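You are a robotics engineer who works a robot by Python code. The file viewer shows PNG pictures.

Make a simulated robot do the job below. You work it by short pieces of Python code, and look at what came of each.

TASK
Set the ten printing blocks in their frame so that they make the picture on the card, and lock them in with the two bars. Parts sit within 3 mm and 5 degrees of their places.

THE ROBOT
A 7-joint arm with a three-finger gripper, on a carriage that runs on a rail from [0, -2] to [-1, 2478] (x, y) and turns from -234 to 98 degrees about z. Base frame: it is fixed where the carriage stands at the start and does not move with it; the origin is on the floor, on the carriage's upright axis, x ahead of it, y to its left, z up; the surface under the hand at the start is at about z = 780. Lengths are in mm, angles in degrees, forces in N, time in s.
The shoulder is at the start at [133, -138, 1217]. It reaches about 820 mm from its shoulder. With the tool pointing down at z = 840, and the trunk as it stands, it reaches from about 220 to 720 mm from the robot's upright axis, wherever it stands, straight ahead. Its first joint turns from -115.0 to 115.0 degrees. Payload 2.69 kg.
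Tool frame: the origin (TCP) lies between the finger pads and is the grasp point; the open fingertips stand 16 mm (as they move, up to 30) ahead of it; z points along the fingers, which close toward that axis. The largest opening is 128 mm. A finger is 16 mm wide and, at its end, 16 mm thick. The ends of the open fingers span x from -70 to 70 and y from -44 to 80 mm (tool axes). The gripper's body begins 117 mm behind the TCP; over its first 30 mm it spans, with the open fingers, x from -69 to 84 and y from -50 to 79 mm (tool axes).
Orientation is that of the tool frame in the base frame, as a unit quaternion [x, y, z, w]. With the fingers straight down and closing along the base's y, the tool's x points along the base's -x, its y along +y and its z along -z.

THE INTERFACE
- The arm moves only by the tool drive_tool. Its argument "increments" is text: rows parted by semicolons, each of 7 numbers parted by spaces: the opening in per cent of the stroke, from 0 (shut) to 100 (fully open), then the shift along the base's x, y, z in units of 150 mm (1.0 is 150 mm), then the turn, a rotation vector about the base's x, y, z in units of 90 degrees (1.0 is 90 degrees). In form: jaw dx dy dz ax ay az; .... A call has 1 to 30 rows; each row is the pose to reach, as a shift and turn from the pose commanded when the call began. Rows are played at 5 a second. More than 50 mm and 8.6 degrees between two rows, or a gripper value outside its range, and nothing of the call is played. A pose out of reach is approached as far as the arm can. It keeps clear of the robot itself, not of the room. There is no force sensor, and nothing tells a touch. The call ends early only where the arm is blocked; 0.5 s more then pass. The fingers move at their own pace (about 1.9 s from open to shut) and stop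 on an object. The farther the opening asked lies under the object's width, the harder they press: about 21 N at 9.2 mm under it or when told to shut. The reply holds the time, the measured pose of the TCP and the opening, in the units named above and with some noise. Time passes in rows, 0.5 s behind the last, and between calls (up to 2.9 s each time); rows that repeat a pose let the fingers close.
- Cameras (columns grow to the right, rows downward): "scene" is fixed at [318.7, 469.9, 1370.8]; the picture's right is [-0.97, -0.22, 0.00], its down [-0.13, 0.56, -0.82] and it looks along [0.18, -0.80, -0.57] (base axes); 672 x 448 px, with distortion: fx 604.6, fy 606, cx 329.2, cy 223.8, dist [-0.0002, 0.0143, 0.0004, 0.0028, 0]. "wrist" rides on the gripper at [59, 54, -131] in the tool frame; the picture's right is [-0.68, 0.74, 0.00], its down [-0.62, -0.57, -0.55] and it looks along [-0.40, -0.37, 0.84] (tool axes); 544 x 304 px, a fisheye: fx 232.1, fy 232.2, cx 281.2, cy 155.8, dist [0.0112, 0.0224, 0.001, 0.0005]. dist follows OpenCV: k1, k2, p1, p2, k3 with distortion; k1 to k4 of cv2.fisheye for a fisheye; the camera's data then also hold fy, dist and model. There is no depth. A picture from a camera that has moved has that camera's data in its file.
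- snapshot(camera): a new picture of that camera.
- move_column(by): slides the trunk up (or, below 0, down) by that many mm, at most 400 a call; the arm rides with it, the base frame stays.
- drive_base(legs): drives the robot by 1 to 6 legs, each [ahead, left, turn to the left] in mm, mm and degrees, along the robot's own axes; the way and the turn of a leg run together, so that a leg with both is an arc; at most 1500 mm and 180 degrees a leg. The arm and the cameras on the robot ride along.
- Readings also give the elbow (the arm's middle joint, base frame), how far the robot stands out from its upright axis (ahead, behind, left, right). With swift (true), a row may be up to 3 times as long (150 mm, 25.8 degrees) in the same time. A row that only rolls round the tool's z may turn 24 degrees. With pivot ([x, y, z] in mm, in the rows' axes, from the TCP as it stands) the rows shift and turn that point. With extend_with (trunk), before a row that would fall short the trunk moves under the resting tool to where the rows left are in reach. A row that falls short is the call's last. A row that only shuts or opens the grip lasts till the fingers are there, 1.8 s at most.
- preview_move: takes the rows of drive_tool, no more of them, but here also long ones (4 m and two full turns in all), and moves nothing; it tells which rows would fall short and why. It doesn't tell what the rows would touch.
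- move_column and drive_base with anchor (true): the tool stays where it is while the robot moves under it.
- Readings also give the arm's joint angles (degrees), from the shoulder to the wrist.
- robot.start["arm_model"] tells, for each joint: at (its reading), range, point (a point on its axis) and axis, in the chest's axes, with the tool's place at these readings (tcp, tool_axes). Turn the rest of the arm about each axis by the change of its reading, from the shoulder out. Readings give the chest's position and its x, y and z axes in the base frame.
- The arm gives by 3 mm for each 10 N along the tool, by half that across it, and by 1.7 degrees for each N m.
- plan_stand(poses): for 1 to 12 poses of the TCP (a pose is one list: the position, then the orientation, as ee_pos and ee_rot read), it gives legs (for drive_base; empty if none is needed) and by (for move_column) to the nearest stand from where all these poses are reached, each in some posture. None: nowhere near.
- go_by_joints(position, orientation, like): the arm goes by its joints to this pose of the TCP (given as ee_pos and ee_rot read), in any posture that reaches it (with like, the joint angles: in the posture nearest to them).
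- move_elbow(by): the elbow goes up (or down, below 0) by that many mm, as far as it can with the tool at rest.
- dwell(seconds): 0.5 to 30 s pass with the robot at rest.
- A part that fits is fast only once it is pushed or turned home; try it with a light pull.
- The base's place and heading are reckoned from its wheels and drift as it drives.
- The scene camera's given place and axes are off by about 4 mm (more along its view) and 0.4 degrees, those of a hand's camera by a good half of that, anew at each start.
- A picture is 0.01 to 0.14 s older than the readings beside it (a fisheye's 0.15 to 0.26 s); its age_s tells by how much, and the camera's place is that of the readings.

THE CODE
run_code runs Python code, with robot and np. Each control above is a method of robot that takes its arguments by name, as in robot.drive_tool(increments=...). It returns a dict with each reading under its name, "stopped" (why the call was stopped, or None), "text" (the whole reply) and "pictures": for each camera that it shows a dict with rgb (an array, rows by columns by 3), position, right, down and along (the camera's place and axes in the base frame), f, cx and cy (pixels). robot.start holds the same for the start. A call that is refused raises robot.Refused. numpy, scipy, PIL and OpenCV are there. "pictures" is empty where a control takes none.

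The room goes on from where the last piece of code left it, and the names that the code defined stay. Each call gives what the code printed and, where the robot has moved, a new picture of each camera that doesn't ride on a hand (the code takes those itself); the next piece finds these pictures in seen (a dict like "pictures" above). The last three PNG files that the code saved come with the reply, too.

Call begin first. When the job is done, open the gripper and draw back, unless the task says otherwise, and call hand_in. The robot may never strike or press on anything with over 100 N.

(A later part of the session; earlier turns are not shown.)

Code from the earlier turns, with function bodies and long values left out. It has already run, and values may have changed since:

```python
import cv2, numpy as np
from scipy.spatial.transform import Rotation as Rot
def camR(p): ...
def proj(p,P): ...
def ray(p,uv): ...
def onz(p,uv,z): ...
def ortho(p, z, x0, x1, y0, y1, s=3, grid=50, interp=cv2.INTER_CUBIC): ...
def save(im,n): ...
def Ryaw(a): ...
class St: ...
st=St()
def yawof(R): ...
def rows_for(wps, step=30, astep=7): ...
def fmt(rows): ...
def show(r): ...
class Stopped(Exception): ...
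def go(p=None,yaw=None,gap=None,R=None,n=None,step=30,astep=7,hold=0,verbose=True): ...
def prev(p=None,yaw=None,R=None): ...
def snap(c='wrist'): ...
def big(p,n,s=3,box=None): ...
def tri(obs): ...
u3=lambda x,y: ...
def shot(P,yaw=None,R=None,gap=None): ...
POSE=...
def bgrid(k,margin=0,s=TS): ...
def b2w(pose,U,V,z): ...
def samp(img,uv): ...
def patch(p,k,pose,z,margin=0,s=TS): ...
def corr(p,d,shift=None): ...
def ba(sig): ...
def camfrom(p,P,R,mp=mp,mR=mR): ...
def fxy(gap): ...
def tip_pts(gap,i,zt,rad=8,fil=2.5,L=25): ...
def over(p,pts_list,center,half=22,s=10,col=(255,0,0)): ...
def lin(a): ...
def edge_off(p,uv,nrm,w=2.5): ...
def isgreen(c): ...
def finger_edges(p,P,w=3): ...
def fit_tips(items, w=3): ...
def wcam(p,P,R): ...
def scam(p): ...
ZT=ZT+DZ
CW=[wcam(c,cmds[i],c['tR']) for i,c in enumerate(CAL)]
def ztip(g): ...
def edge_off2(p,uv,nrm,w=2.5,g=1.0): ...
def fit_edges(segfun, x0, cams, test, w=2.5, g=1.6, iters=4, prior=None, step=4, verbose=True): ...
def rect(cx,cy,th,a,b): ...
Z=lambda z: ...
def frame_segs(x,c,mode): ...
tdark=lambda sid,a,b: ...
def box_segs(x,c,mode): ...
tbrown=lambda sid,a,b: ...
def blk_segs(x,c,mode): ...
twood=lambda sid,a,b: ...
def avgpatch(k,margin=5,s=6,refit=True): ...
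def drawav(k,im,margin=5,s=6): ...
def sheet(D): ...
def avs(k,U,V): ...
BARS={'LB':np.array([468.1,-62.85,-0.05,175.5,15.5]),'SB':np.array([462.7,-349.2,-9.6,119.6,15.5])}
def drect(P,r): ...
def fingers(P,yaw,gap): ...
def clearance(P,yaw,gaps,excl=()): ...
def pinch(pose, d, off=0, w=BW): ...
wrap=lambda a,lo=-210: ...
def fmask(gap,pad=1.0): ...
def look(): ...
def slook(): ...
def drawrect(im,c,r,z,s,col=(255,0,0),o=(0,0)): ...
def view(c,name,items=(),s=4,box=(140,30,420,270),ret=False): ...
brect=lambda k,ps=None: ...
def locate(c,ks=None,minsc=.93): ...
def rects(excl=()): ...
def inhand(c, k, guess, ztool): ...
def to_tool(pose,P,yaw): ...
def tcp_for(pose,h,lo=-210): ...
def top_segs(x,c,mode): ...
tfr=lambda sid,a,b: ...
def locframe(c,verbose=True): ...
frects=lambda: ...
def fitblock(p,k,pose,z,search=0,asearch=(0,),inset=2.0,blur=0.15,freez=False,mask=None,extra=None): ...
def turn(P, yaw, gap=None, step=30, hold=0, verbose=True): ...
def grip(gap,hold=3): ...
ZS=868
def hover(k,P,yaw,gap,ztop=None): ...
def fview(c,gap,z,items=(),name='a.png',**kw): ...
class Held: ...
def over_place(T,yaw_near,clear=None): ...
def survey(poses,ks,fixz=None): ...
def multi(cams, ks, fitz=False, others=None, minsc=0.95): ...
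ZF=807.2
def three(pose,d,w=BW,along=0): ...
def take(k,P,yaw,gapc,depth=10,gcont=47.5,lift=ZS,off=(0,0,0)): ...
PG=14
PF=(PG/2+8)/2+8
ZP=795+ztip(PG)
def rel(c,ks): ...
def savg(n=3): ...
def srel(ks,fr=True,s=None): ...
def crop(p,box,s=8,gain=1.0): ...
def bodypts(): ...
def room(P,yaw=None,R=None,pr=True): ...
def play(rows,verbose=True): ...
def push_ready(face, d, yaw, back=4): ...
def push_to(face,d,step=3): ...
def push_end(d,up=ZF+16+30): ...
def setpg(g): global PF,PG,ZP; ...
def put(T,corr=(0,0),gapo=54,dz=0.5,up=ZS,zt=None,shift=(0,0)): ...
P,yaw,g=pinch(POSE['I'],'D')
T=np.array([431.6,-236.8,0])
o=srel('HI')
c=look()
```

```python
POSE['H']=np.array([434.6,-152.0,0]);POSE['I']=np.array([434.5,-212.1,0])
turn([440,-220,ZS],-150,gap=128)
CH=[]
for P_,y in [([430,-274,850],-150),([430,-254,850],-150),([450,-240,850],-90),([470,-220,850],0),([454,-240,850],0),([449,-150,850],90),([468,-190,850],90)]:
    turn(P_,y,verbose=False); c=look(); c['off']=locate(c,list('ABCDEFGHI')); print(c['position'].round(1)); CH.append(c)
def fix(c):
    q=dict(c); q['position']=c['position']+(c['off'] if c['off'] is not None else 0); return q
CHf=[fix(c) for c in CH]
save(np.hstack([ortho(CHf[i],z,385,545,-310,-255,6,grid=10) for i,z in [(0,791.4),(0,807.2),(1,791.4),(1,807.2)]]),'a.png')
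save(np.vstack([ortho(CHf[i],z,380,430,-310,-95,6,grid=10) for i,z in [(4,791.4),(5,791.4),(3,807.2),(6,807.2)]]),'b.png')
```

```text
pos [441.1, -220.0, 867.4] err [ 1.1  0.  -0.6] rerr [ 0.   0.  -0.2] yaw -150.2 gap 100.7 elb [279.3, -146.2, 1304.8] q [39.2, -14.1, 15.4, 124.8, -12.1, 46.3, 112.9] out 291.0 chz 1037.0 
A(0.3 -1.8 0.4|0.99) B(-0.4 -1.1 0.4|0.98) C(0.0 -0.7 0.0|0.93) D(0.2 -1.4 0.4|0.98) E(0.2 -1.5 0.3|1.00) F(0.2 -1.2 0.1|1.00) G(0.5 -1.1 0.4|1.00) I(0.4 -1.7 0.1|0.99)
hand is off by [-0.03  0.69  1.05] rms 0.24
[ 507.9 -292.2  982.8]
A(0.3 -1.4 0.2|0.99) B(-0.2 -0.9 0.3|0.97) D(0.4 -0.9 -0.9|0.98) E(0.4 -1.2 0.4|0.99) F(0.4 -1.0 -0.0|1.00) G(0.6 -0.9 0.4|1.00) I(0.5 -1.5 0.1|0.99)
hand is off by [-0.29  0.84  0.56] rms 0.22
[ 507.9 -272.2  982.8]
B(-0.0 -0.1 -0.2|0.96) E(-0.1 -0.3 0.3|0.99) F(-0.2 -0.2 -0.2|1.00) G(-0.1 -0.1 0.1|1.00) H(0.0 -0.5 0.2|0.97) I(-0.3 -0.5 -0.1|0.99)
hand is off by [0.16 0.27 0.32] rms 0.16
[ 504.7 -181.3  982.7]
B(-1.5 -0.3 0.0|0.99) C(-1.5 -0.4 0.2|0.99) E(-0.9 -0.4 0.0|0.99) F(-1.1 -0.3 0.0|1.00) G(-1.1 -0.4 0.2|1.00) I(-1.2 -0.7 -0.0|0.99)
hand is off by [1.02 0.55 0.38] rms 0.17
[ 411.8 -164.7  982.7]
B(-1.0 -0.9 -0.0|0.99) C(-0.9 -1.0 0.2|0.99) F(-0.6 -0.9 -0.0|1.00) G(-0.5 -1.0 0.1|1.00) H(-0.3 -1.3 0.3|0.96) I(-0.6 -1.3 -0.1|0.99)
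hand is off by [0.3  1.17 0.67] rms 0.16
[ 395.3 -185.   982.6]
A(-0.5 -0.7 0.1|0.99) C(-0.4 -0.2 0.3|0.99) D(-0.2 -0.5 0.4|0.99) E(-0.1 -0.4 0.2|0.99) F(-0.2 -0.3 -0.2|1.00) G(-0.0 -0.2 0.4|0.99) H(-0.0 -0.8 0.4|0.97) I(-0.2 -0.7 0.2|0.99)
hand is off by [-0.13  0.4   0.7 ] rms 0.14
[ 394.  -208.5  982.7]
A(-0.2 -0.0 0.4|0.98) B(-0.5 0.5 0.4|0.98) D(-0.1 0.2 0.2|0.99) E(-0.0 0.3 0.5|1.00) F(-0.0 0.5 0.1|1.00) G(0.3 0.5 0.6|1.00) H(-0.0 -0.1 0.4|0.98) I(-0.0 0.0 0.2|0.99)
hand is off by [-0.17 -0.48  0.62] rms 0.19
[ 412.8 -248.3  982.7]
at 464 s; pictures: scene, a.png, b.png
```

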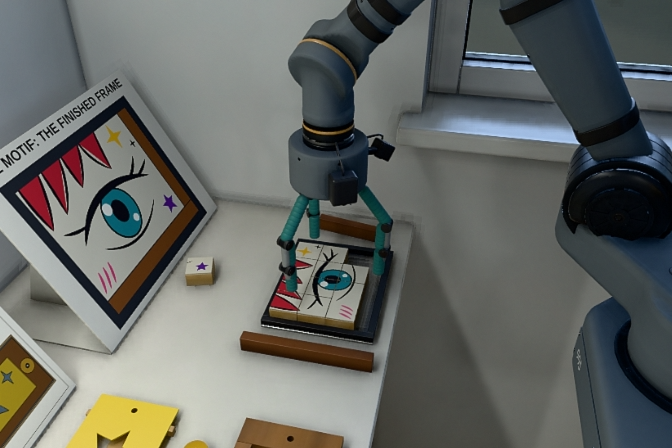

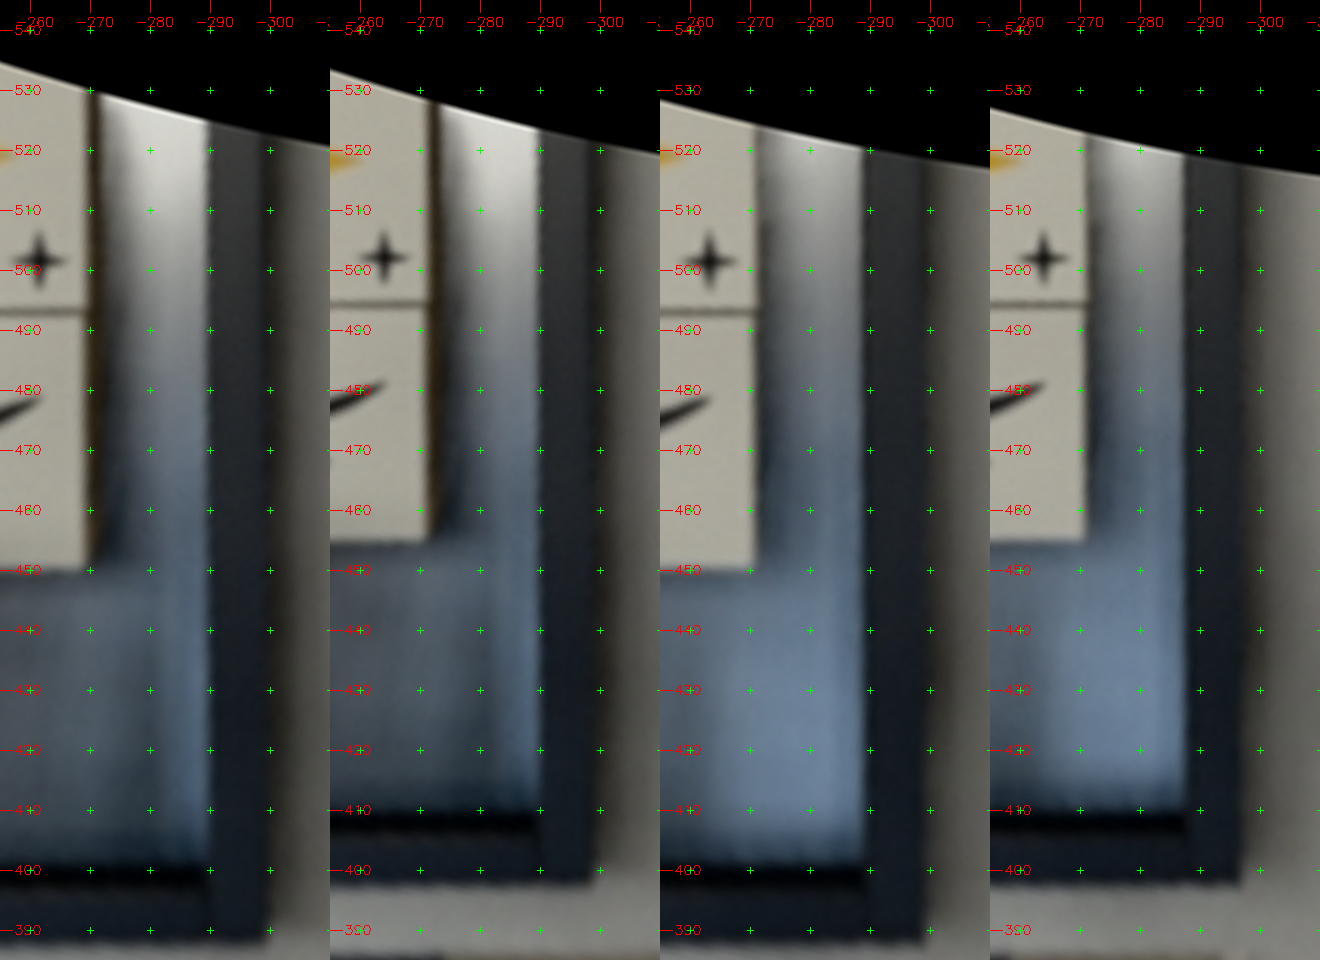

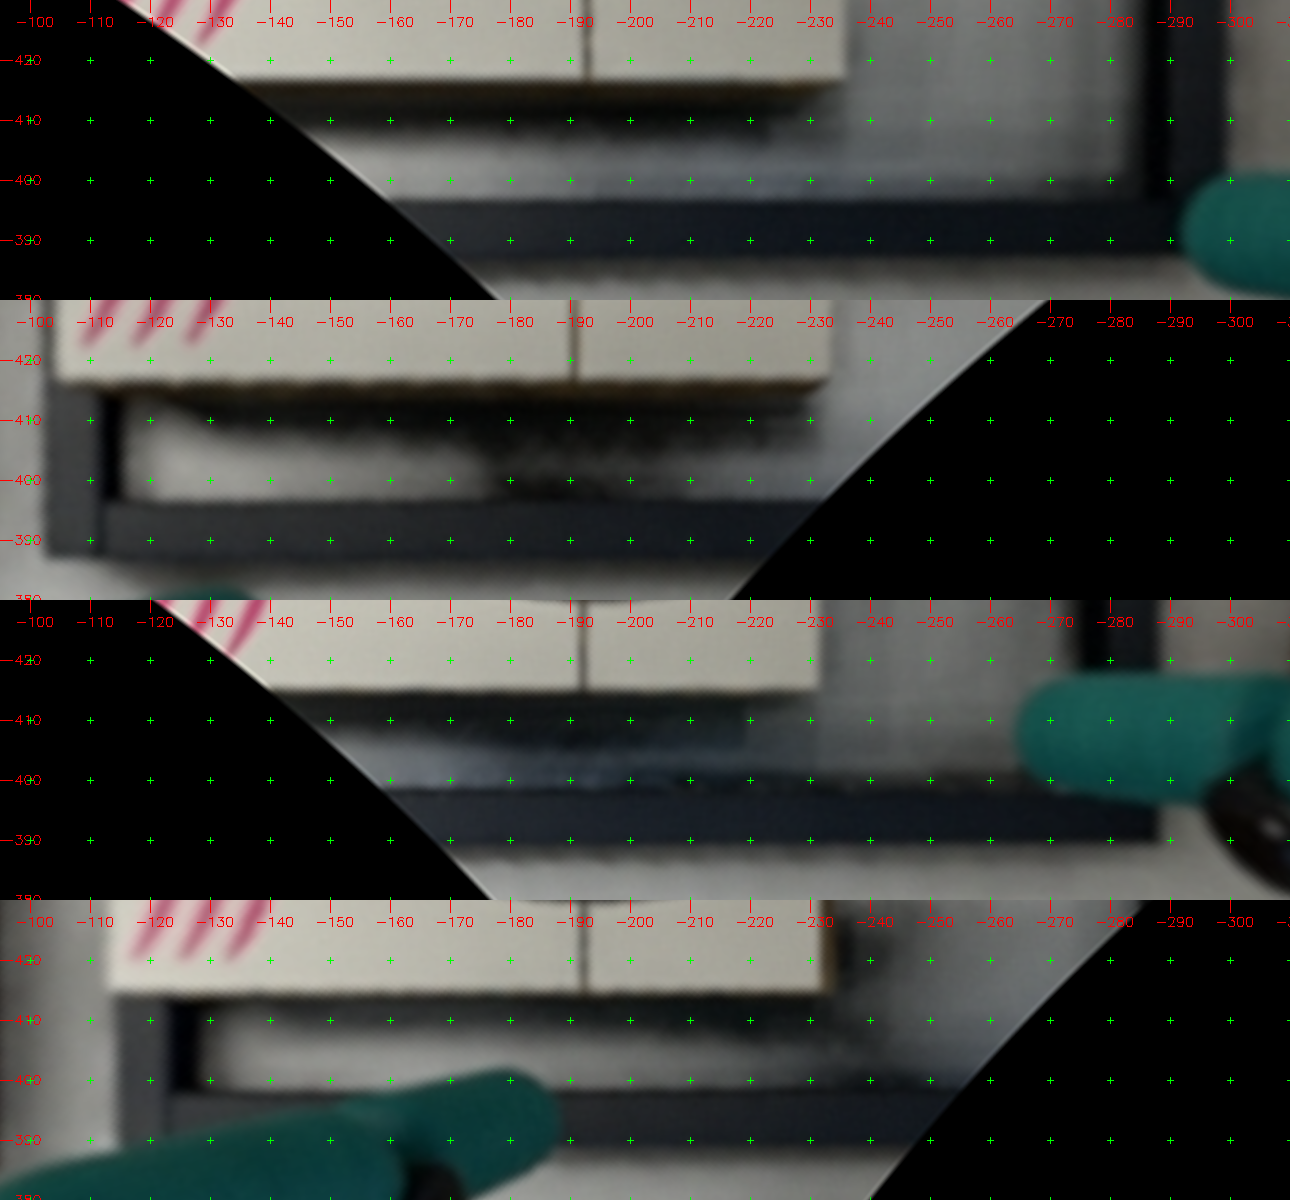

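```python
FR=np.array([465.25,-200.9,0,137.1,177.4,10.2,791.4,783.6])
P,yaw,g=pinch(POSE['J'],'D',13); print(P,yaw,g,clearance(P,yaw,(46,57),('J',)))
print(prev([*P,823],yaw+120))
T=np.array([418.4,-267.9,0]); Pp,_,_=pinch(T,'D',13); print(Pp,clearance(Pp,-150,(47,53),('J',))); room([*Pp,827],-150)
```

```text
[ 658.14120704 -157.29985149] 17.69247540805064 48.663230149238075 (np.float64(17.2), 'card')
every row is in reach
[ 389.23419246 -267.9       ] (np.float64(2.0), 'I')
room: wall 88 sill 29 card 277
at 464 s; pictures: scene
```

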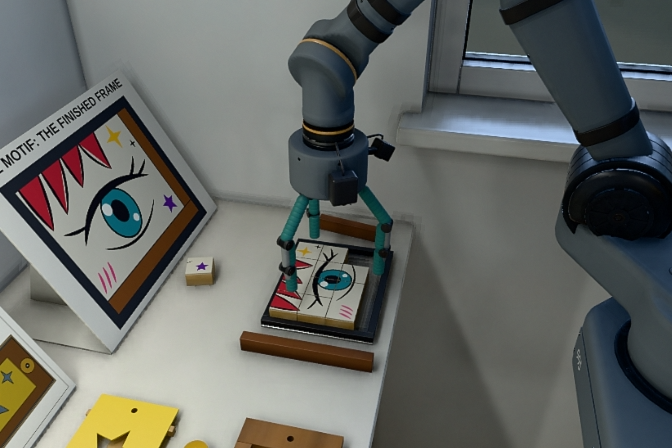

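```python
turn([560,-170,ZS],100,gap=57,verbose=False)
c,ps,sc=hover('J',P,yaw+120,57); d=locate(c)
fview(c,57,ZT,[(brect(k),ZT) for k in 'J'],s=3,box=(140,0,420,240))
```

```text
pos [657.0, -157.4, 841.7] err [-1.1 -0.1  0.7] rerr [-0.1  0.  -0.1] yaw 137.5 gap 56.9 elb [435.0, -123.4, 1183.4] q [36.4, -28.5, 52.8, 60.9, -22.4, 78.5, -167.5] out 262.0 chz 1037.7 
seen J [ 665.98 -185.22  -72.35] 0.973 diff [-1.03 -0.14 -0.04]
A(0.4 -1.0 0.3|0.99) B(-0.2 -0.3 0.3|0.99) C(-0.0 -0.1 0.2|0.99) D(0.5 -0.6 0.4|0.95) E(0.4 -0.6 -0.2|0.99) F(0.3 -0.2 0.4|0.98) G(0.5 -0.3 0.3|0.98) H(0.7 -1.1 0.4|0.95) I(0.4 -0.7 -0.3|0.93) J(-1.0 -0.1 -0.0|0.97)
hand is off by [0.94 0.16 1.09] rms 0.18
at 467 s; pictures: scene, a.png
```

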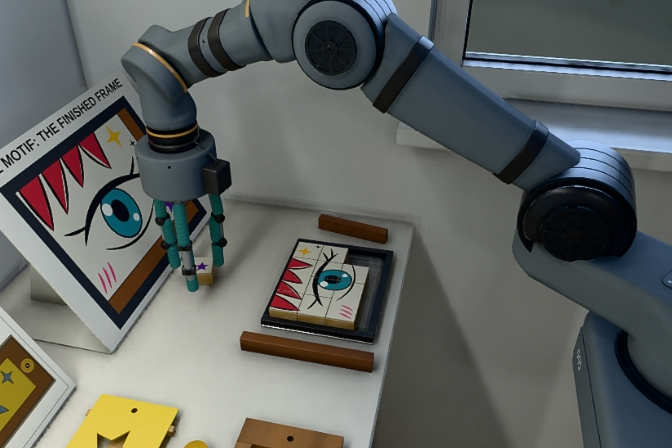

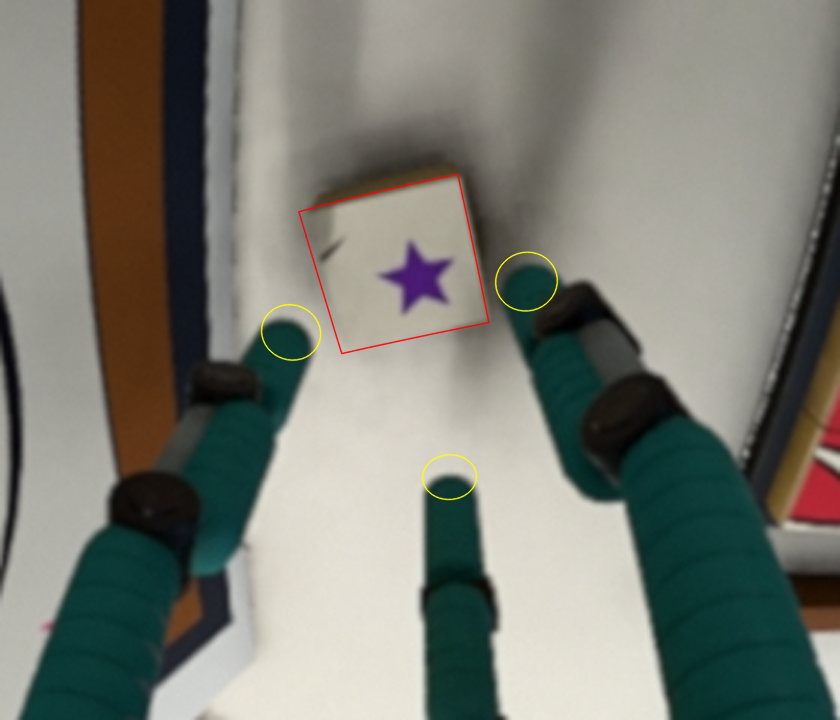

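```python
c=take('J',P,yaw+120,40,depth=11,off=(.95,.15,1.0))
turn([520,-190,ZS],-150,verbose=False)
c,x=over_place(T,-150); print(clearance(st.p,st.yaw,(47,53),('J',)))
```

```text
pos [658.1, -156.7, 822.7] err [0.9 0.7 1.6] rerr [-0.1  0.  -0.1] yaw 137.5 gap 56.9 elb [437.8, -125.7, 1175.8] q [37.3, -29.6, 54.3, 62.5, -20.9, 74.5, -165.9] out 263.0 chz 1037.7 
A(0.6 -1.1 0.4|0.99) B(-0.0 -0.3 0.3|0.98) C(0.2 0.0 0.2|0.99) D(0.7 -0.7 0.4|0.95) E(0.6 -0.6 -0.0|0.99) F(0.5 -0.2 0.4|0.99) G(0.7 -0.3 0.4|0.98) H(1.0 -1.2 0.4|0.94) I(0.8 -0.6 -0.3|0.93) J(-1.1 -0.2 0.2|0.98)
hand is off by [1.05 0.07 1.22] rms 0.2
pos [658.2, -157.0, 822.7] err [1.  0.4 1.6] rerr [-0.4  0.  -0.1] yaw 137.5 gap 48.3 elb [436.6, -128.5, 1176.0] q [37.2, -29.6, 54.3, 62.6, -21.0, 74.4, -165.8] out 263.0 chz 1037.7 
gripped [-24.59  14.27 150.07] 0.956 z -19.22
pos [657.9, -158.1, 869.1] err [ 0.7 -0.7  1.1] rerr [-0.1  0.  -0.1] yaw 137.5 gap 48.3 elb [428.8, -122.6, 1194.1] q [35.0, -26.8, 50.0, 59.7, -24.1, 83.4, -169.7] out 262.0 chz 1037.7 
lifted [-24.59  14.27 150.07] 0.955
pos [389.7, -269.1, 853.9] err [-0.3 -1.3  1. ] rerr [ 0.2  0.3 -0. ] yaw -150.1 gap 48.3 elb [257.0, -176.9, 1305.5] q [46.4, -11.3, 15.4, 129.8, -10.5, 40.7, 104.5] out 339.0 chz 1037.1 
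in hand [-24.58  14.27 150.13] 0.988
n 70 mad 0.05 {('ot', 0): 10, ('ot', 1): 11, ('ot', 2): 46}
frame seen at [ 465.55 -201.14    0.08] diff [ 0.3  -0.24  0.08]
A(-0.2 -1.0 -0.1|0.99) D(-0.3 -0.5 0.1|1.00) E(-0.4 -0.5 0.1|1.00) F(-0.5 -0.3 -0.2|1.00) G(-0.3 -0.3 0.7|0.99) H(-0.2 -0.6 0.2|0.98) I(-0.4 -0.6 0.0|0.99)
hand is off by [0.36 0.28 0.42] rms 0.15
(np.float64(1.3), 'I')
at 485 s; pictures: scene, h.png, a.png
```

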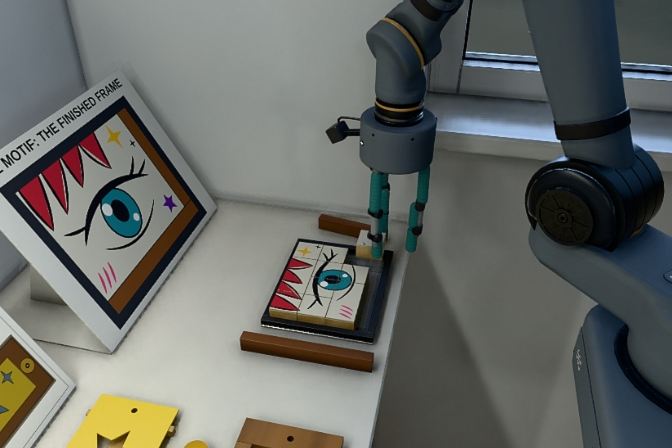

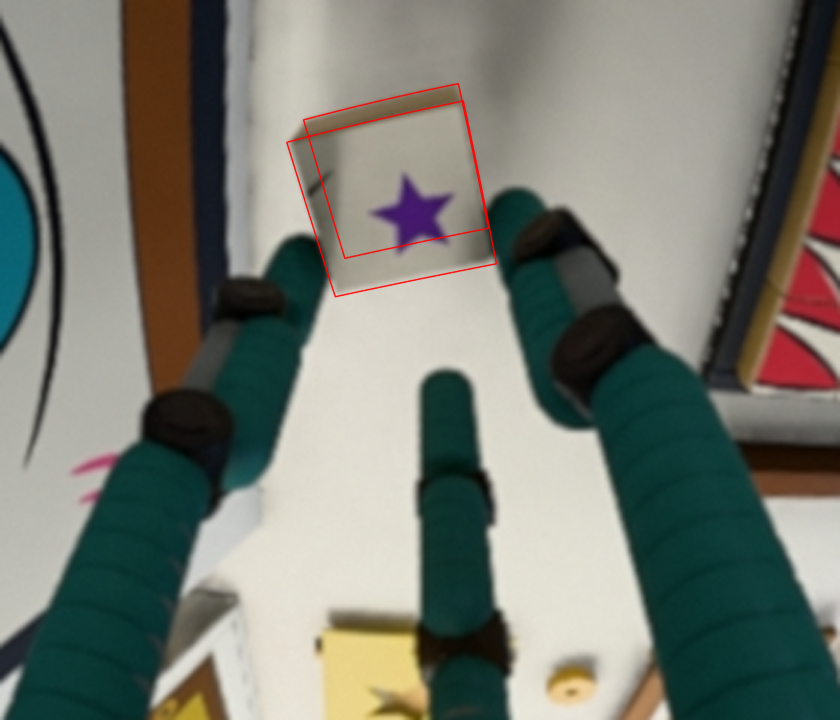

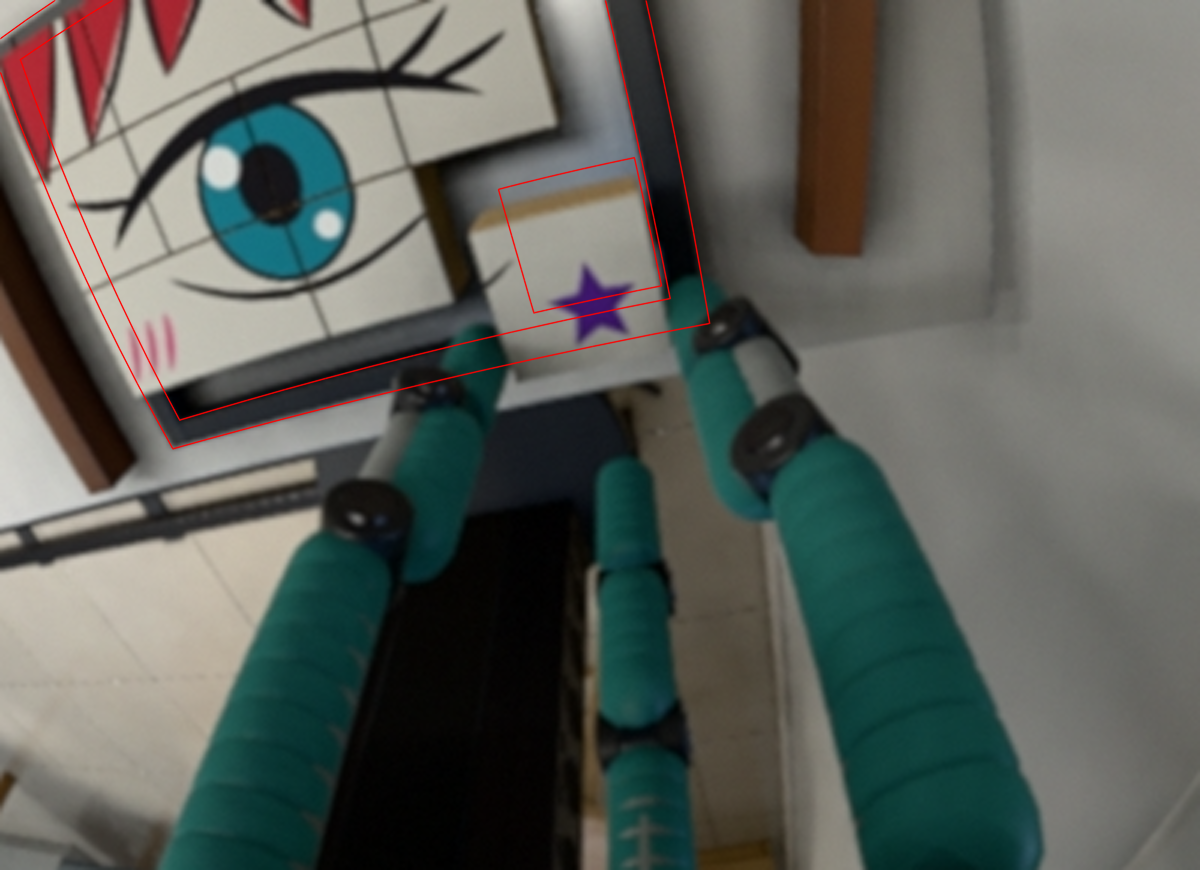

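```python
c=put(T,(-.35,-.25),gapo=52.5,dz=-.2,shift=(-2,0)); d=locate(c,list('ABCDEFGHI'))
view(c,'a.png',frects()+[(brect('J'),ZF)],box=(80,0,480,290),s=3)
```

```text
pos [390.6, -268.3, 827.4] err [ 1.  -0.3  1.2] rerr [0.3 0.3 0. ] yaw -150.1 gap 48.3 elb [274.6, -187.6, 1297.1] q [46.1, -10.7, 19.8, 131.9, -8.4, 33.1, 106.2] out 339.0 chz 1037.1 
down, change in hand [-0.    0.    0.03] 0.988
pos [390.6, -268.4, 827.5] err [ 1.  -0.4  1.3] rerr [0.2 0.3 0. ] yaw -150.1 gap 52.8 elb [274.6, -187.6, 1297.1] q [46.1, -10.7, 19.8, 131.9, -8.4, 33.1, 106.2] out 339.0 chz 1037.1 
let go, change [-0.21  0.23  0.06] 0.99
pos [387.0, -269.0, 868.2] err [-0.6 -1.   0.2] rerr [0.2 0.2 0. ] yaw -150.1 gap 52.8 elb [248.4, -168.0, 1311.4] q [46.2, -10.6, 12.7, 129.0, -11.6, 44.7, 102.8] out 339.0 chz 1037.0 
stands at [ 418.64 -268.04    0.27] 0.997
A(0.3 -0.8 -0.0|0.99) D(0.0 -0.3 0.2|0.99) E(-0.0 -0.4 0.0|1.00) F(-0.1 -0.1 -0.0|1.00) G(-0.0 -0.1 0.0|1.00) H(0.2 -0.5 0.1|0.99) I(-0.1 -0.4 -0.2|0.99)
hand is off by [0.01 0.05 0.52] rms 0.15
at 492 s; pictures: scene, a.png
```

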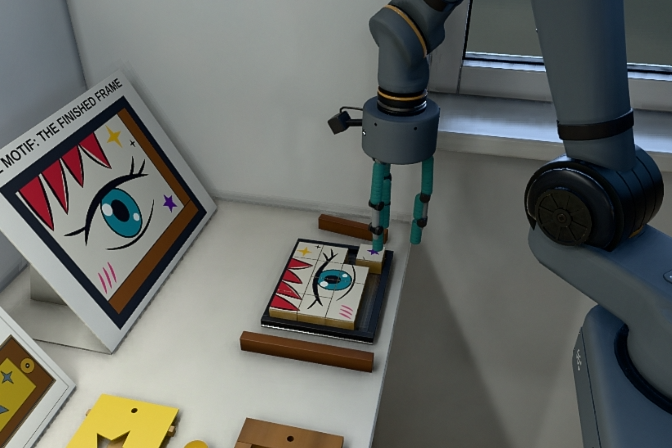

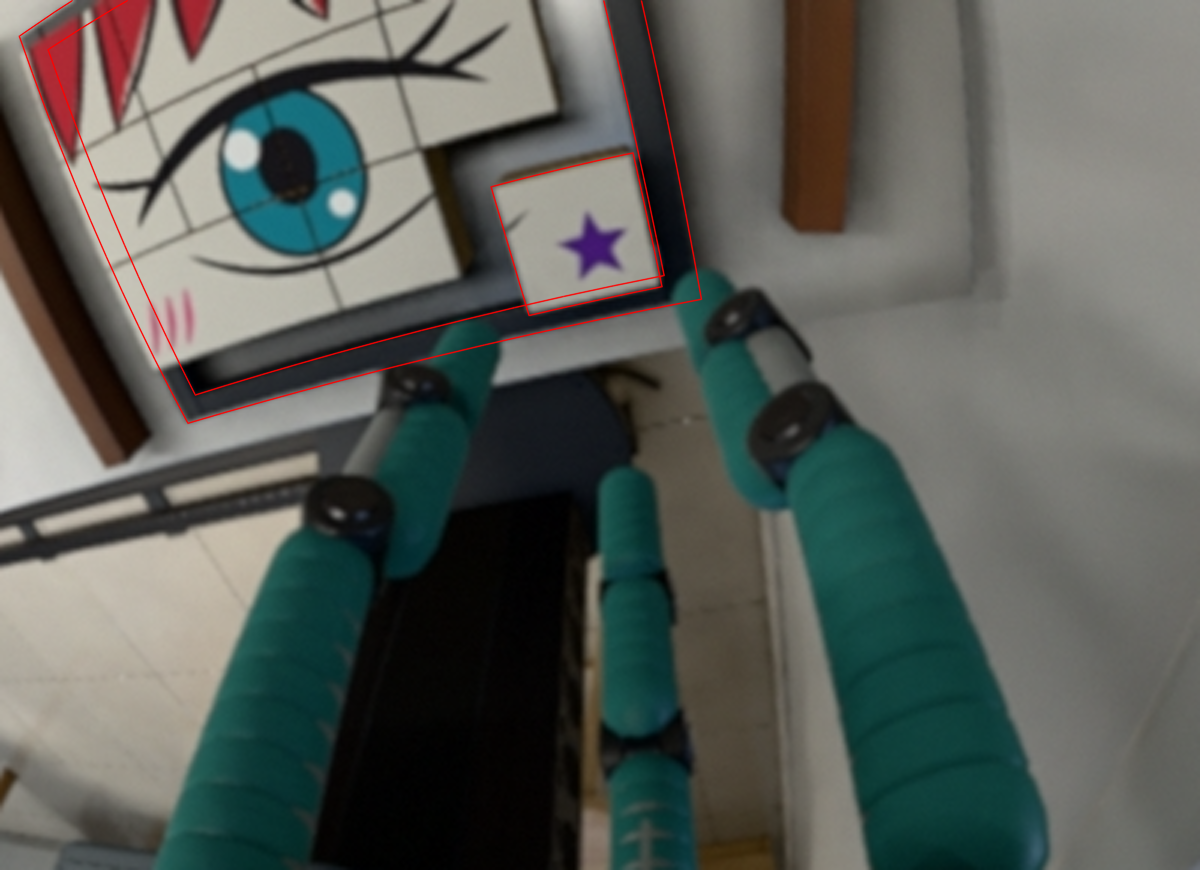

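```python
POSE['J']=np.array([418.6,-268.0,0])
push_ready((398.6,-268),'up',-150)
push_to((433.6-20,-268),'up'); POSE['J'][0]=433.5; c=look(); o=rel(c,'GIJ')
push_end('up')
turn([430,-265,ZF+46],-60,verbose=False)
def lean(yaw,ax,a): return Rot.from_euler(ax,a,degrees=True)*Ryaw(yaw)
RL=lean(-60,'y',8)
def tipto(Q,R,gap=None,step=10,hold=0,verbose=True,g=None):
    g=st.j*1.28 if g is None else g
    return go(np.array(Q)+R.apply([0,0,-ztip(g)]),R=R,step=step,hold=hold,verbose=verbose,astep=4)
Q=np.array([431.5,-288-PF-3.5,797.3]); room(Q+RL.apply([0,0,-ztip(PG)]),R=RL)
tipto([431.5,-270,ZF+14],RL); tipto([431.5,Q[1],ZF+14],RL,hold=1)
c=look(); o=rel(c,'GIJ'); view(c,'a.png',frects()+[(brect('J'),ZF)],box=(80,0,480,290),s=3)
```

```text
finger room (np.float64(4.0), 'J')
room: wall 88 sill 29 card 284
pos [379.1, -266.8, 824.3] err [0.  1.2 1.1] rerr [ 0.3  0.3 -0.1] yaw -150.1 gap 13.5 elb [274.9, -186.2, 1296.0] q [46.0, -9.4, 19.2, 134.4, -7.8, 31.0, 105.5] out 339.0 chz 1037.1 
G(473.93 -252.17 0.24|0.99)  I(434.21 -213.07 -0.06|0.99)  J(433.39 -268.37 0.15|0.99)
Traceback (most recent call last):
  File "code69", line 6, in <module>
    turn([430,-265,ZF+46],-60,verbose=False)
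    ~~~~^^^^^^^^^^^^^^^^^^^^^^^^^^^^^^^^^^^^
  File "code30", line 9, in turn
    r=play(rows,verbose); st.yaw=yaw; return r
  File "code46", line 6, in play
    if m<MINROOM[0]: raise Stopped('too little room: %.1f'%m)
                     ^^^^^^^^^^^^^^^^^^^^^^^^^^^^^^^^^^^^^^^^
Stopped: too little room: 10.1
at 499 s; pictures: scene
```

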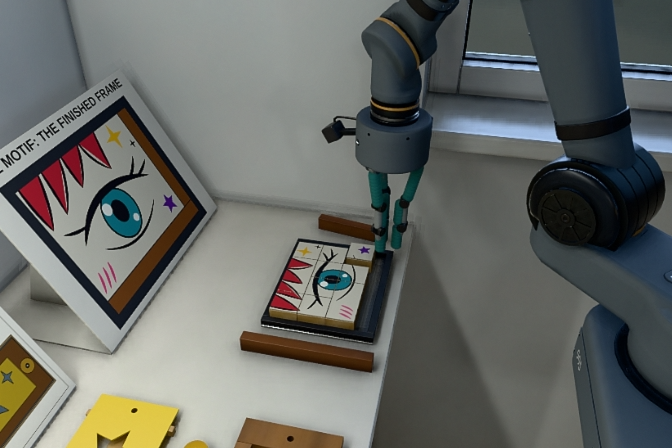

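```python
turn([430,-235,ZF+46],-150,verbose=False); turn([430,-235,ZF+46],-60,verbose=False)
def lean(yaw,ax,a): return Rot.from_euler(ax,a,degrees=True)*Ryaw(yaw)
RL=lean(-60,'y',8)
def tipto(Q,R,step=10,hold=0,verbose=True,g=None):
    g=st.j*1.28 if g is None else g
    return go(np.array(Q)+R.apply([0,0,-ztip(g)]),R=R,step=step,hold=hold,verbose=verbose,astep=4)
Q=np.array([431.5,-288-PF-3.5,797.3]); room(Q+RL.apply([0,0,-ztip(PG)]),R=RL)
tipto([431.5,-260,ZF+14],RL); tipto([431.5,Q[1],ZF+14],RL,hold=1)
c=look(); o=rel(c,'GIJ'); view(c,'a.png',frects()+[(brect('J'),ZF)],box=(80,0,480,290),s=3)
```

```text
room: wall 30 sill 15 card 259
pos [436.0, -260.9, 849.4] err [ 0.6 -0.9  0.8] rerr [ 0.1  0.  -0. ] yaw -60.3 gap 13.5 elb [309.9, -187.2, 1275.3] q [49.2, -24.5, 27.0, 111.1, -19.7, 57.5, 23.1] out 330.0 chz 1037.0 
pos [435.2, -308.0, 849.6] err [-0.2 -1.   1. ] rerr [ 0.1  0.  -0. ] yaw -60.3 gap 13.5 elb [308.6, -209.7, 1267.6] q [51.5, -21.0, 30.7, 104.2, -21.4, 60.9, 16.6] out 377.0 chz 1037.0 
G(473.95 -251.64 0.46|1.00)  I(434.49 -212.09 -0.00|0.81)  J(433.14 -268.06 0.11|1.00)
at 506 s; pictures: scene, a.png
```

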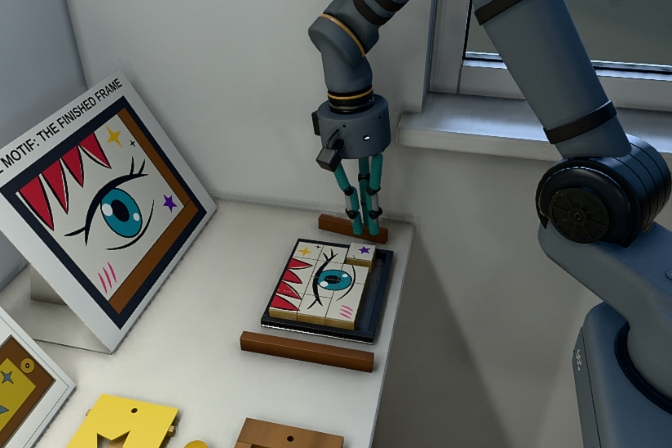

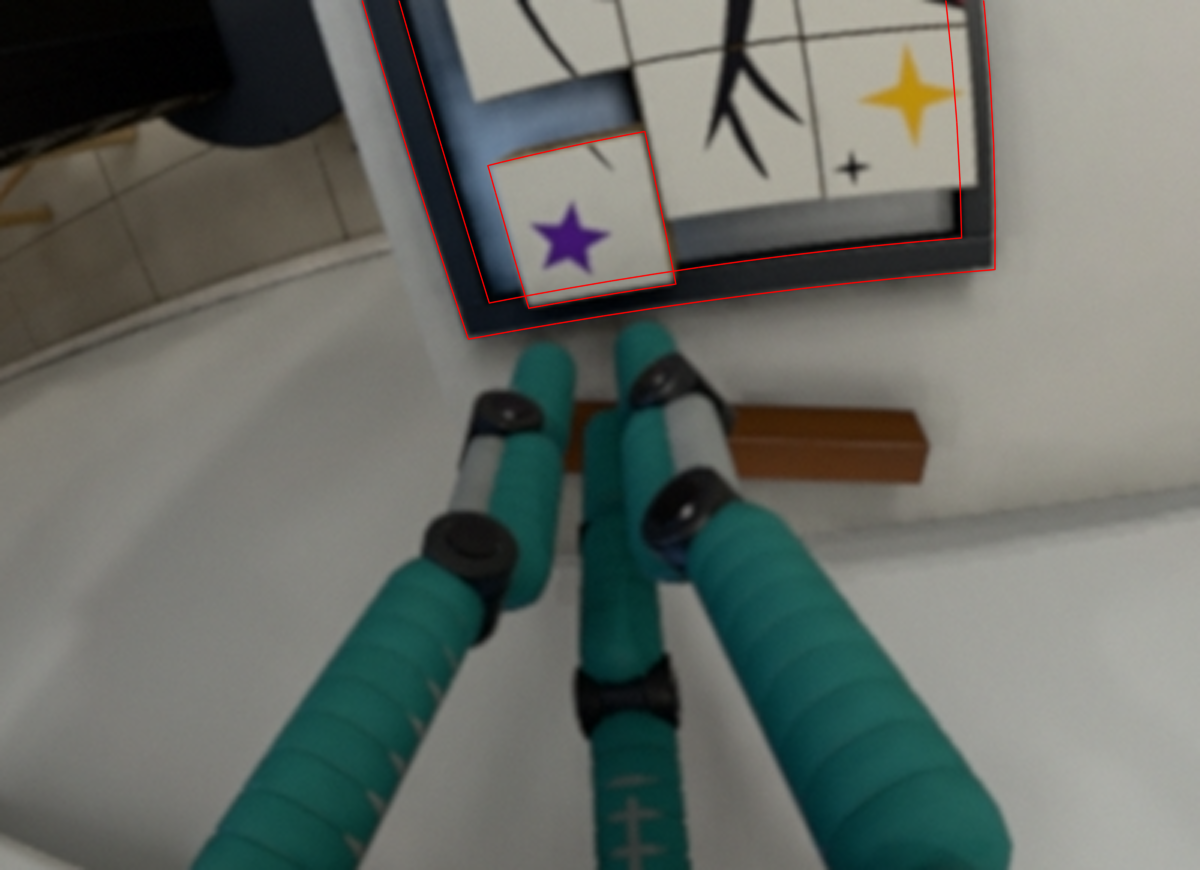

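```python
tipto(Q,RL,step=5,hold=1)
for yj in [-254,-251.8,-250.4]:
    tipto([431.5,yj-20-PF,Q[2]],RL,step=3,hold=1,verbose=False); POSE['J'][1]=min(yj,-252); POSE['J'][0]=433.4; print(yj,end=' '); srel('HIJ'); c=look(); rel(c,'GJ')
tipto([431.5,yj-20-PF-3,Q[2]],RL,step=3,verbose=False); tipto([431.5,yj-20-PF-3,ZF+16],RL,step=8,verbose=False)
go([430,-235,ZF+46],yaw=-60); turn([420,-235,ZF+46],-150,verbose=False)
POSE['J'][1]=-252
push_ready((413.4,-252),'up',-150)
for xg in [434.4,435.8]:
    push_to((xg-20,-252),'up',step=2); POSE['J'][0]=434.3; print(xg); c=look(); rel(c,'FGIJ')
push_end('up')
c=look(); view(c,'a.png',frects(),box=(80,0,480,290),s=3)
```

```text
pos [434.8, -306.1, 826.3] err [-0.6  0.9  1.6] rerr [-0.1 -0.1 -0. ] yaw -60.2 gap 13.5 elb [317.2, -216.2, 1259.6] q [51.4, -21.1, 33.5, 105.8, -20.2, 55.6, 18.9] out 376.0 chz 1037.0 
-254 H(434.83 -152.70 0.13|0.96)  I(434.47 -213.19 -0.05|0.97)  J(433.24 -255.85 0.22|0.97)  frame [ 465.56 -202.92    0.18]
G(473.94 -251.37 0.37|0.99)  J(432.89 -254.19 0.31|0.99)
-251.8 H(434.83 -152.70 0.14|0.96)  I(434.45 -213.16 -0.10|0.97)  J(433.52 -253.38 0.38|0.97)  frame [ 465.56 -202.93    0.19]
G(473.33 -251.48 0.34|0.99)  J(432.58 -251.84 0.32|0.99)
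-250.4 H(434.81 -152.61 0.13|0.96)  I(434.43 -213.07 -0.05|0.97)  J(433.60 -252.59 -0.34|0.97)  frame [ 465.56 -202.92    0.18]
G(473.63 -250.59 0.31|0.99)  J(432.86 -250.67 0.36|0.99)
pos [430.6, -235.9, 854.1] err [ 0.6 -0.9  0.9] rerr [-0.1 -0.1 -0. ] yaw -60.0 gap 13.5 elb [271.4, -176.6, 1295.4] q [53.7, -32.0, 19.2, 123.3, -11.2, 43.5, 27.0] out 305.0 chz 1037.6 
finger room (np.float64(4.0), 'J')
room: wall 104 sill 45 card 271
pos [395.2, -252.6, 824.5] err [ 1.3 -0.6  1.3] rerr [ 0.   0.4 -0.3] yaw -150.3 gap 13.5 elb [285.3, -175.8, 1297.0] q [43.4, -10.1, 19.5, 133.7, -8.2, 31.3, 109.3] out 323.0 chz 1037.6 
434.4
F(473.80 -212.84 -0.32|0.99)  G(473.89 -252.20 0.18|0.99)  I(434.29 -213.06 -0.05|0.99)  J(434.18 -252.25 -0.06|0.99)
435.8
F(474.92 -212.92 -0.23|0.99)  G(474.85 -252.02 -0.63|0.95)  I(435.38 -213.20 -0.10|0.99)  J(435.41 -252.35 0.18|0.99)
at 524 s; pictures: scene, a.png
```

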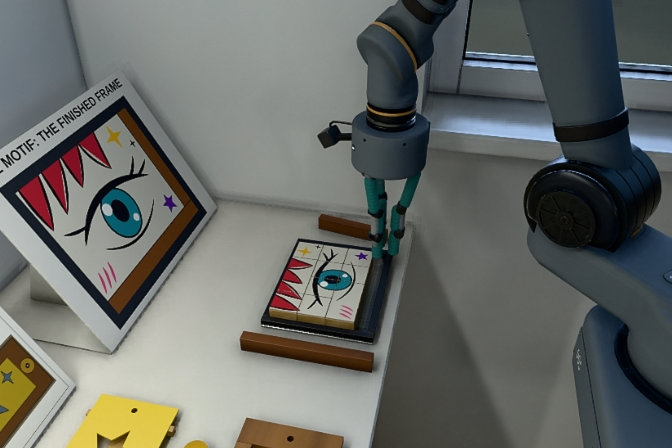

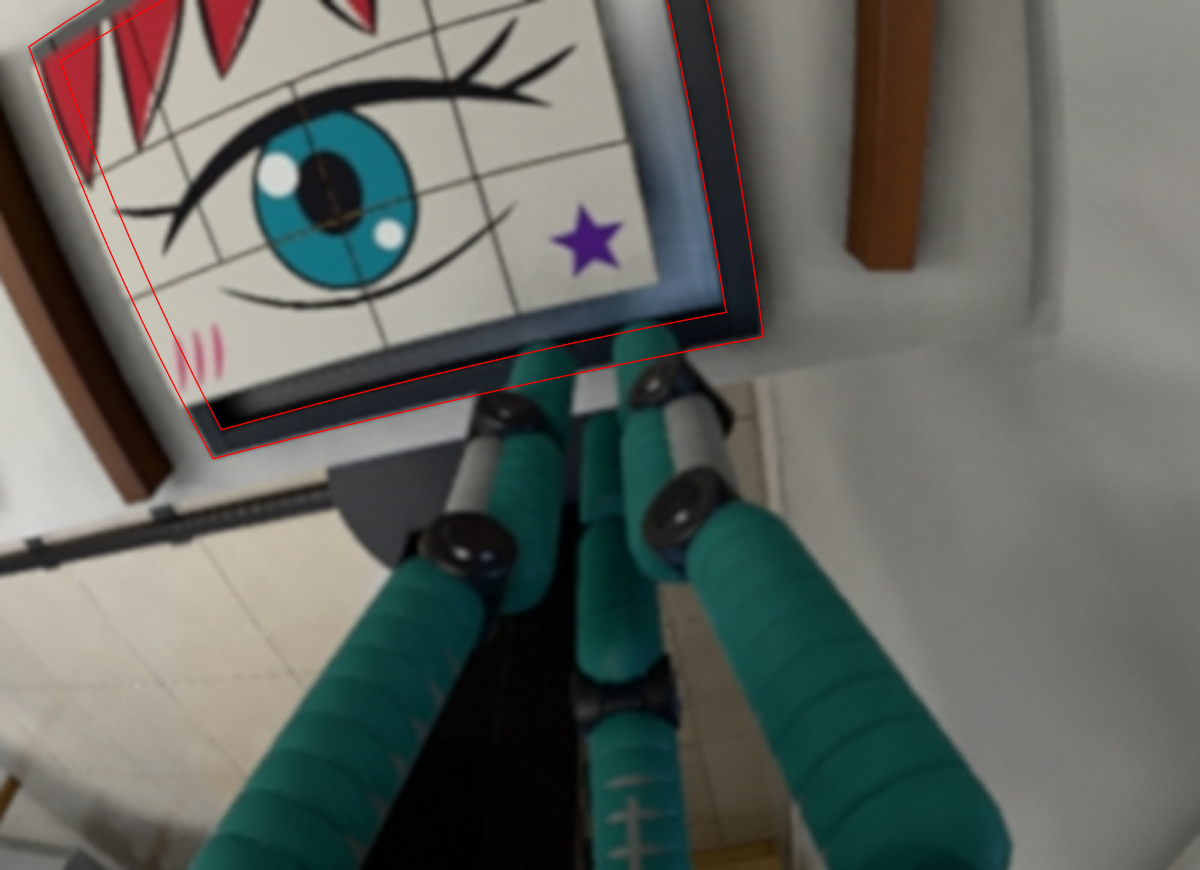

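```python
POSE['J']=np.array([434.4,-251.6,0])
for g_ in (1.0,1.5):
    print(fit_edges(box_segs,[462.7,-349.2,-9.6,119.6,15.6,800.2,779.5],CW+CHf,tbrown,g=g_,step=2).round(2))
    print(fit_edges(box_segs,[468.1,-62.85,0,175.5,15.5,800.2,779.5],CW+CHf,tbrown,g=g_,step=2).round(2))
RL=lean(-64,'x',-5)
for Qy in (-330,-326):
    Pq=np.array([465,Qy,795])+RL.apply([0,0,-ztip(70)]); room(Pq,R=RL)
    F=Pq+RL.apply(np.c_[fxy(70),np.full(3,ztip(70))]); print(F.round(1),(drect(F,tuple(BARS['SB']))-8).round(1))
```

```text
n 1557 mad 0.12 {('t', 0): 56, ('b', 1): 789, ('t', 3): 618, ('t', 2): 66, ('b', 0): 28}
[ 462.99 -348.8    -9.56  119.3    15.65  799.95  779.77]
n 2241 mad 0.11 {('t', 0): 76, ('b', 1): 245, ('t', 2): 41, ('t', 3): 257, ('t', 1): 776, ('b', 3): 818, ('b', 0): 28}
[468.08 -62.82   0.01 175.18  15.05 800.37 779.55]
n 1562 mad 0.14 {('t', 0): 56, ('b', 1): 789, ('t', 3): 624, ('t', 2): 65, ('b', 0): 28}
[ 462.96 -348.83   -9.55  119.52   15.77  800.21  779.27]
n 2255 mad 0.12 {('t', 0): 76, ('b', 1): 245, ('t', 2): 42, ('t', 3): 258, ('b', 3): 830, ('t', 1): 776, ('b', 0): 28}
[468.04 -62.88  -0.01 175.47  15.33 800.46 779.05]
room: wall 20 sill 21 card 251
[[ 503.6 -311.2  793.4]
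 [ 462.  -372.7  798.7]
 [ 429.4 -306.   792.9]] [28.5  7.6 21.2]
room: wall 24 sill 23 card 251
[[ 503.6 -307.2  793.4]
 [ 462.  -368.7  798.7]
 [ 429.4 -302.   792.9]] [32.5  3.6 25.2]
at 524 s; pictures: none, as the robot has not moved
```

```python
BARS['SB']=np.array([463.0,-348.8,-9.55,119.5,15.7]); BARS['LB']=np.array([468.05,-62.85,0,175.4,15.4]); ZBAR=800.25
turn([440,-235,ZS],-150,verbose=False); turn([463,-250,ZS],-60,gap=72,verbose=False)
P=np.array([464,-324]); room([*P,824],-60); print(clearance(P,-60,(72,72)))
turn([464,-305,ZS],-60); turn([*P,ZF+6+29],-60,hold=2,step=10)
c=look(); d=locate(c)
fview(c,72,ZBAR,[(tuple(BARS['SB']),ZBAR)]+frects(),s=3,box=(80,0,480,290))
```

```text
room: wall 13 sill 17 card 252
(np.float64(2.9), 'SB')
pos [463.6, -305.7, 868.1] err [-0.4 -0.7  0.1] rerr [ 0.2  0.1 -0.2] yaw -60.2 gap 72.4 elb [293.4, -206.6, 1274.7] q [53.0, -22.6, 27.1, 104.6, -14.8, 56.7, 14.3] out 376.0 chz 1037.2 
pos [464.0, -324.5, 842.7] err [ 0.  -0.5  0.5] rerr [ 0.   0.  -0.1] yaw -60.1 gap 72.4 elb [306.4, -223.5, 1260.9] q [54.0, -21.4, 31.7, 103.4, -13.7, 52.4, 13.6] out 395.0 chz 1037.2 
G(-0.3 0.1 0.5|0.99) J(-0.3 0.2 0.1|1.00)
hand is off by [ 0.31 -0.12 -0.07] rms 0.03
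at 530 s; pictures: scene, a.png
```

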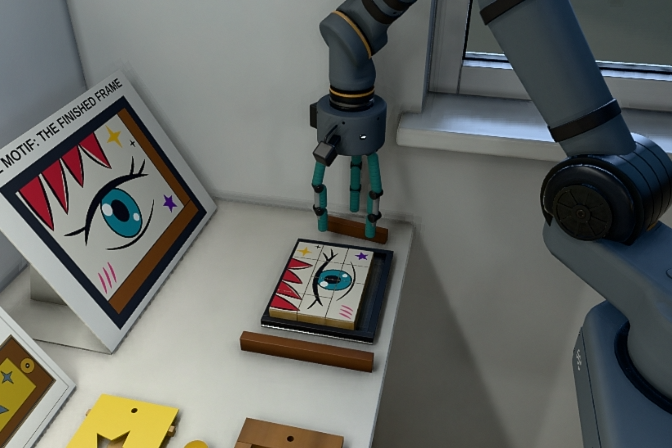

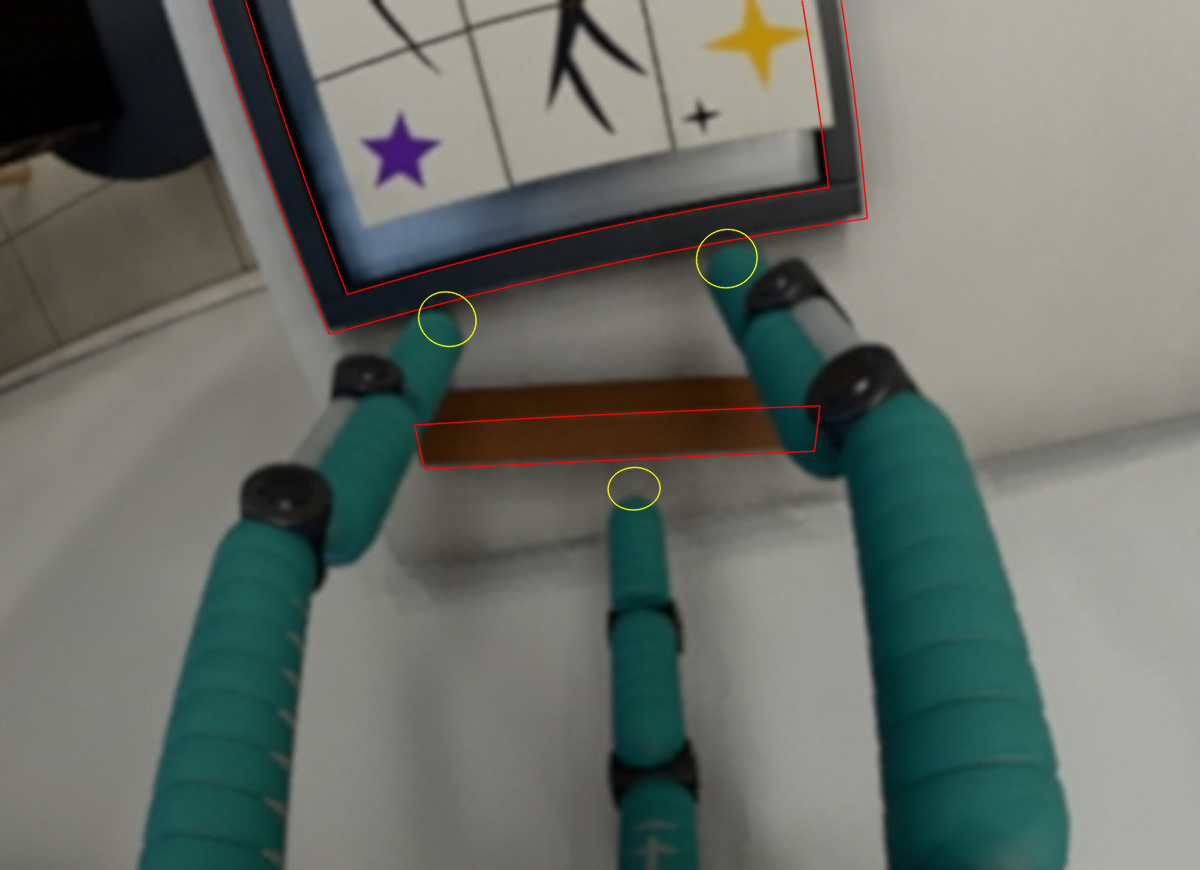

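```python
turn([*P,822.6],-60,hold=1,step=5)
ims=[]
for g_ in (62,54):
    grip(g_,hold=2); c=look(); ims.append(view(c,'',[(tuple(BARS['SB']),ZBAR)],s=3,box=(150,70,410,220),ret=True))
s_=slook(); ims.append(view(s_,'',[(tuple(BARS['SB']),ZBAR)],s=6,box=(290,190,420,265),ret=True))
save(np.vstack(ims),'a.png')
```

```text
pos [464.5, -324.6, 822.9] err [ 0.5 -0.6  0.3] rerr [ 0.   0.  -0.1] yaw -60.1 gap 72.4 elb [315.1, -227.1, 1256.7] q [53.9, -21.4, 34.1, 104.8, -12.5, 47.9, 15.0] out 394.0 chz 1037.2 
pos [464.6, -324.4, 823.4] err [ 0.6 -0.4  0.8] rerr [ 0.   0.  -0.1] yaw -60.1 gap 62.4 elb [309.6, -226.6, 1257.3] q [53.9, -21.5, 34.0, 104.8, -12.4, 48.0, 14.9] out 394.0 chz 1037.2 
pos [465.7, -323.0, 824.3] err [1.7 1.  1.7] rerr [ 0.1 -0.1 -0. ] yaw -60.0 gap 53.9 elb [313.0, -229.3, 1256.8] q [53.9, -21.4, 34.1, 104.6, -12.4, 48.2, 14.7] out 394.0 chz 1037.2
at 535 s; pictures: scene, a.png
```

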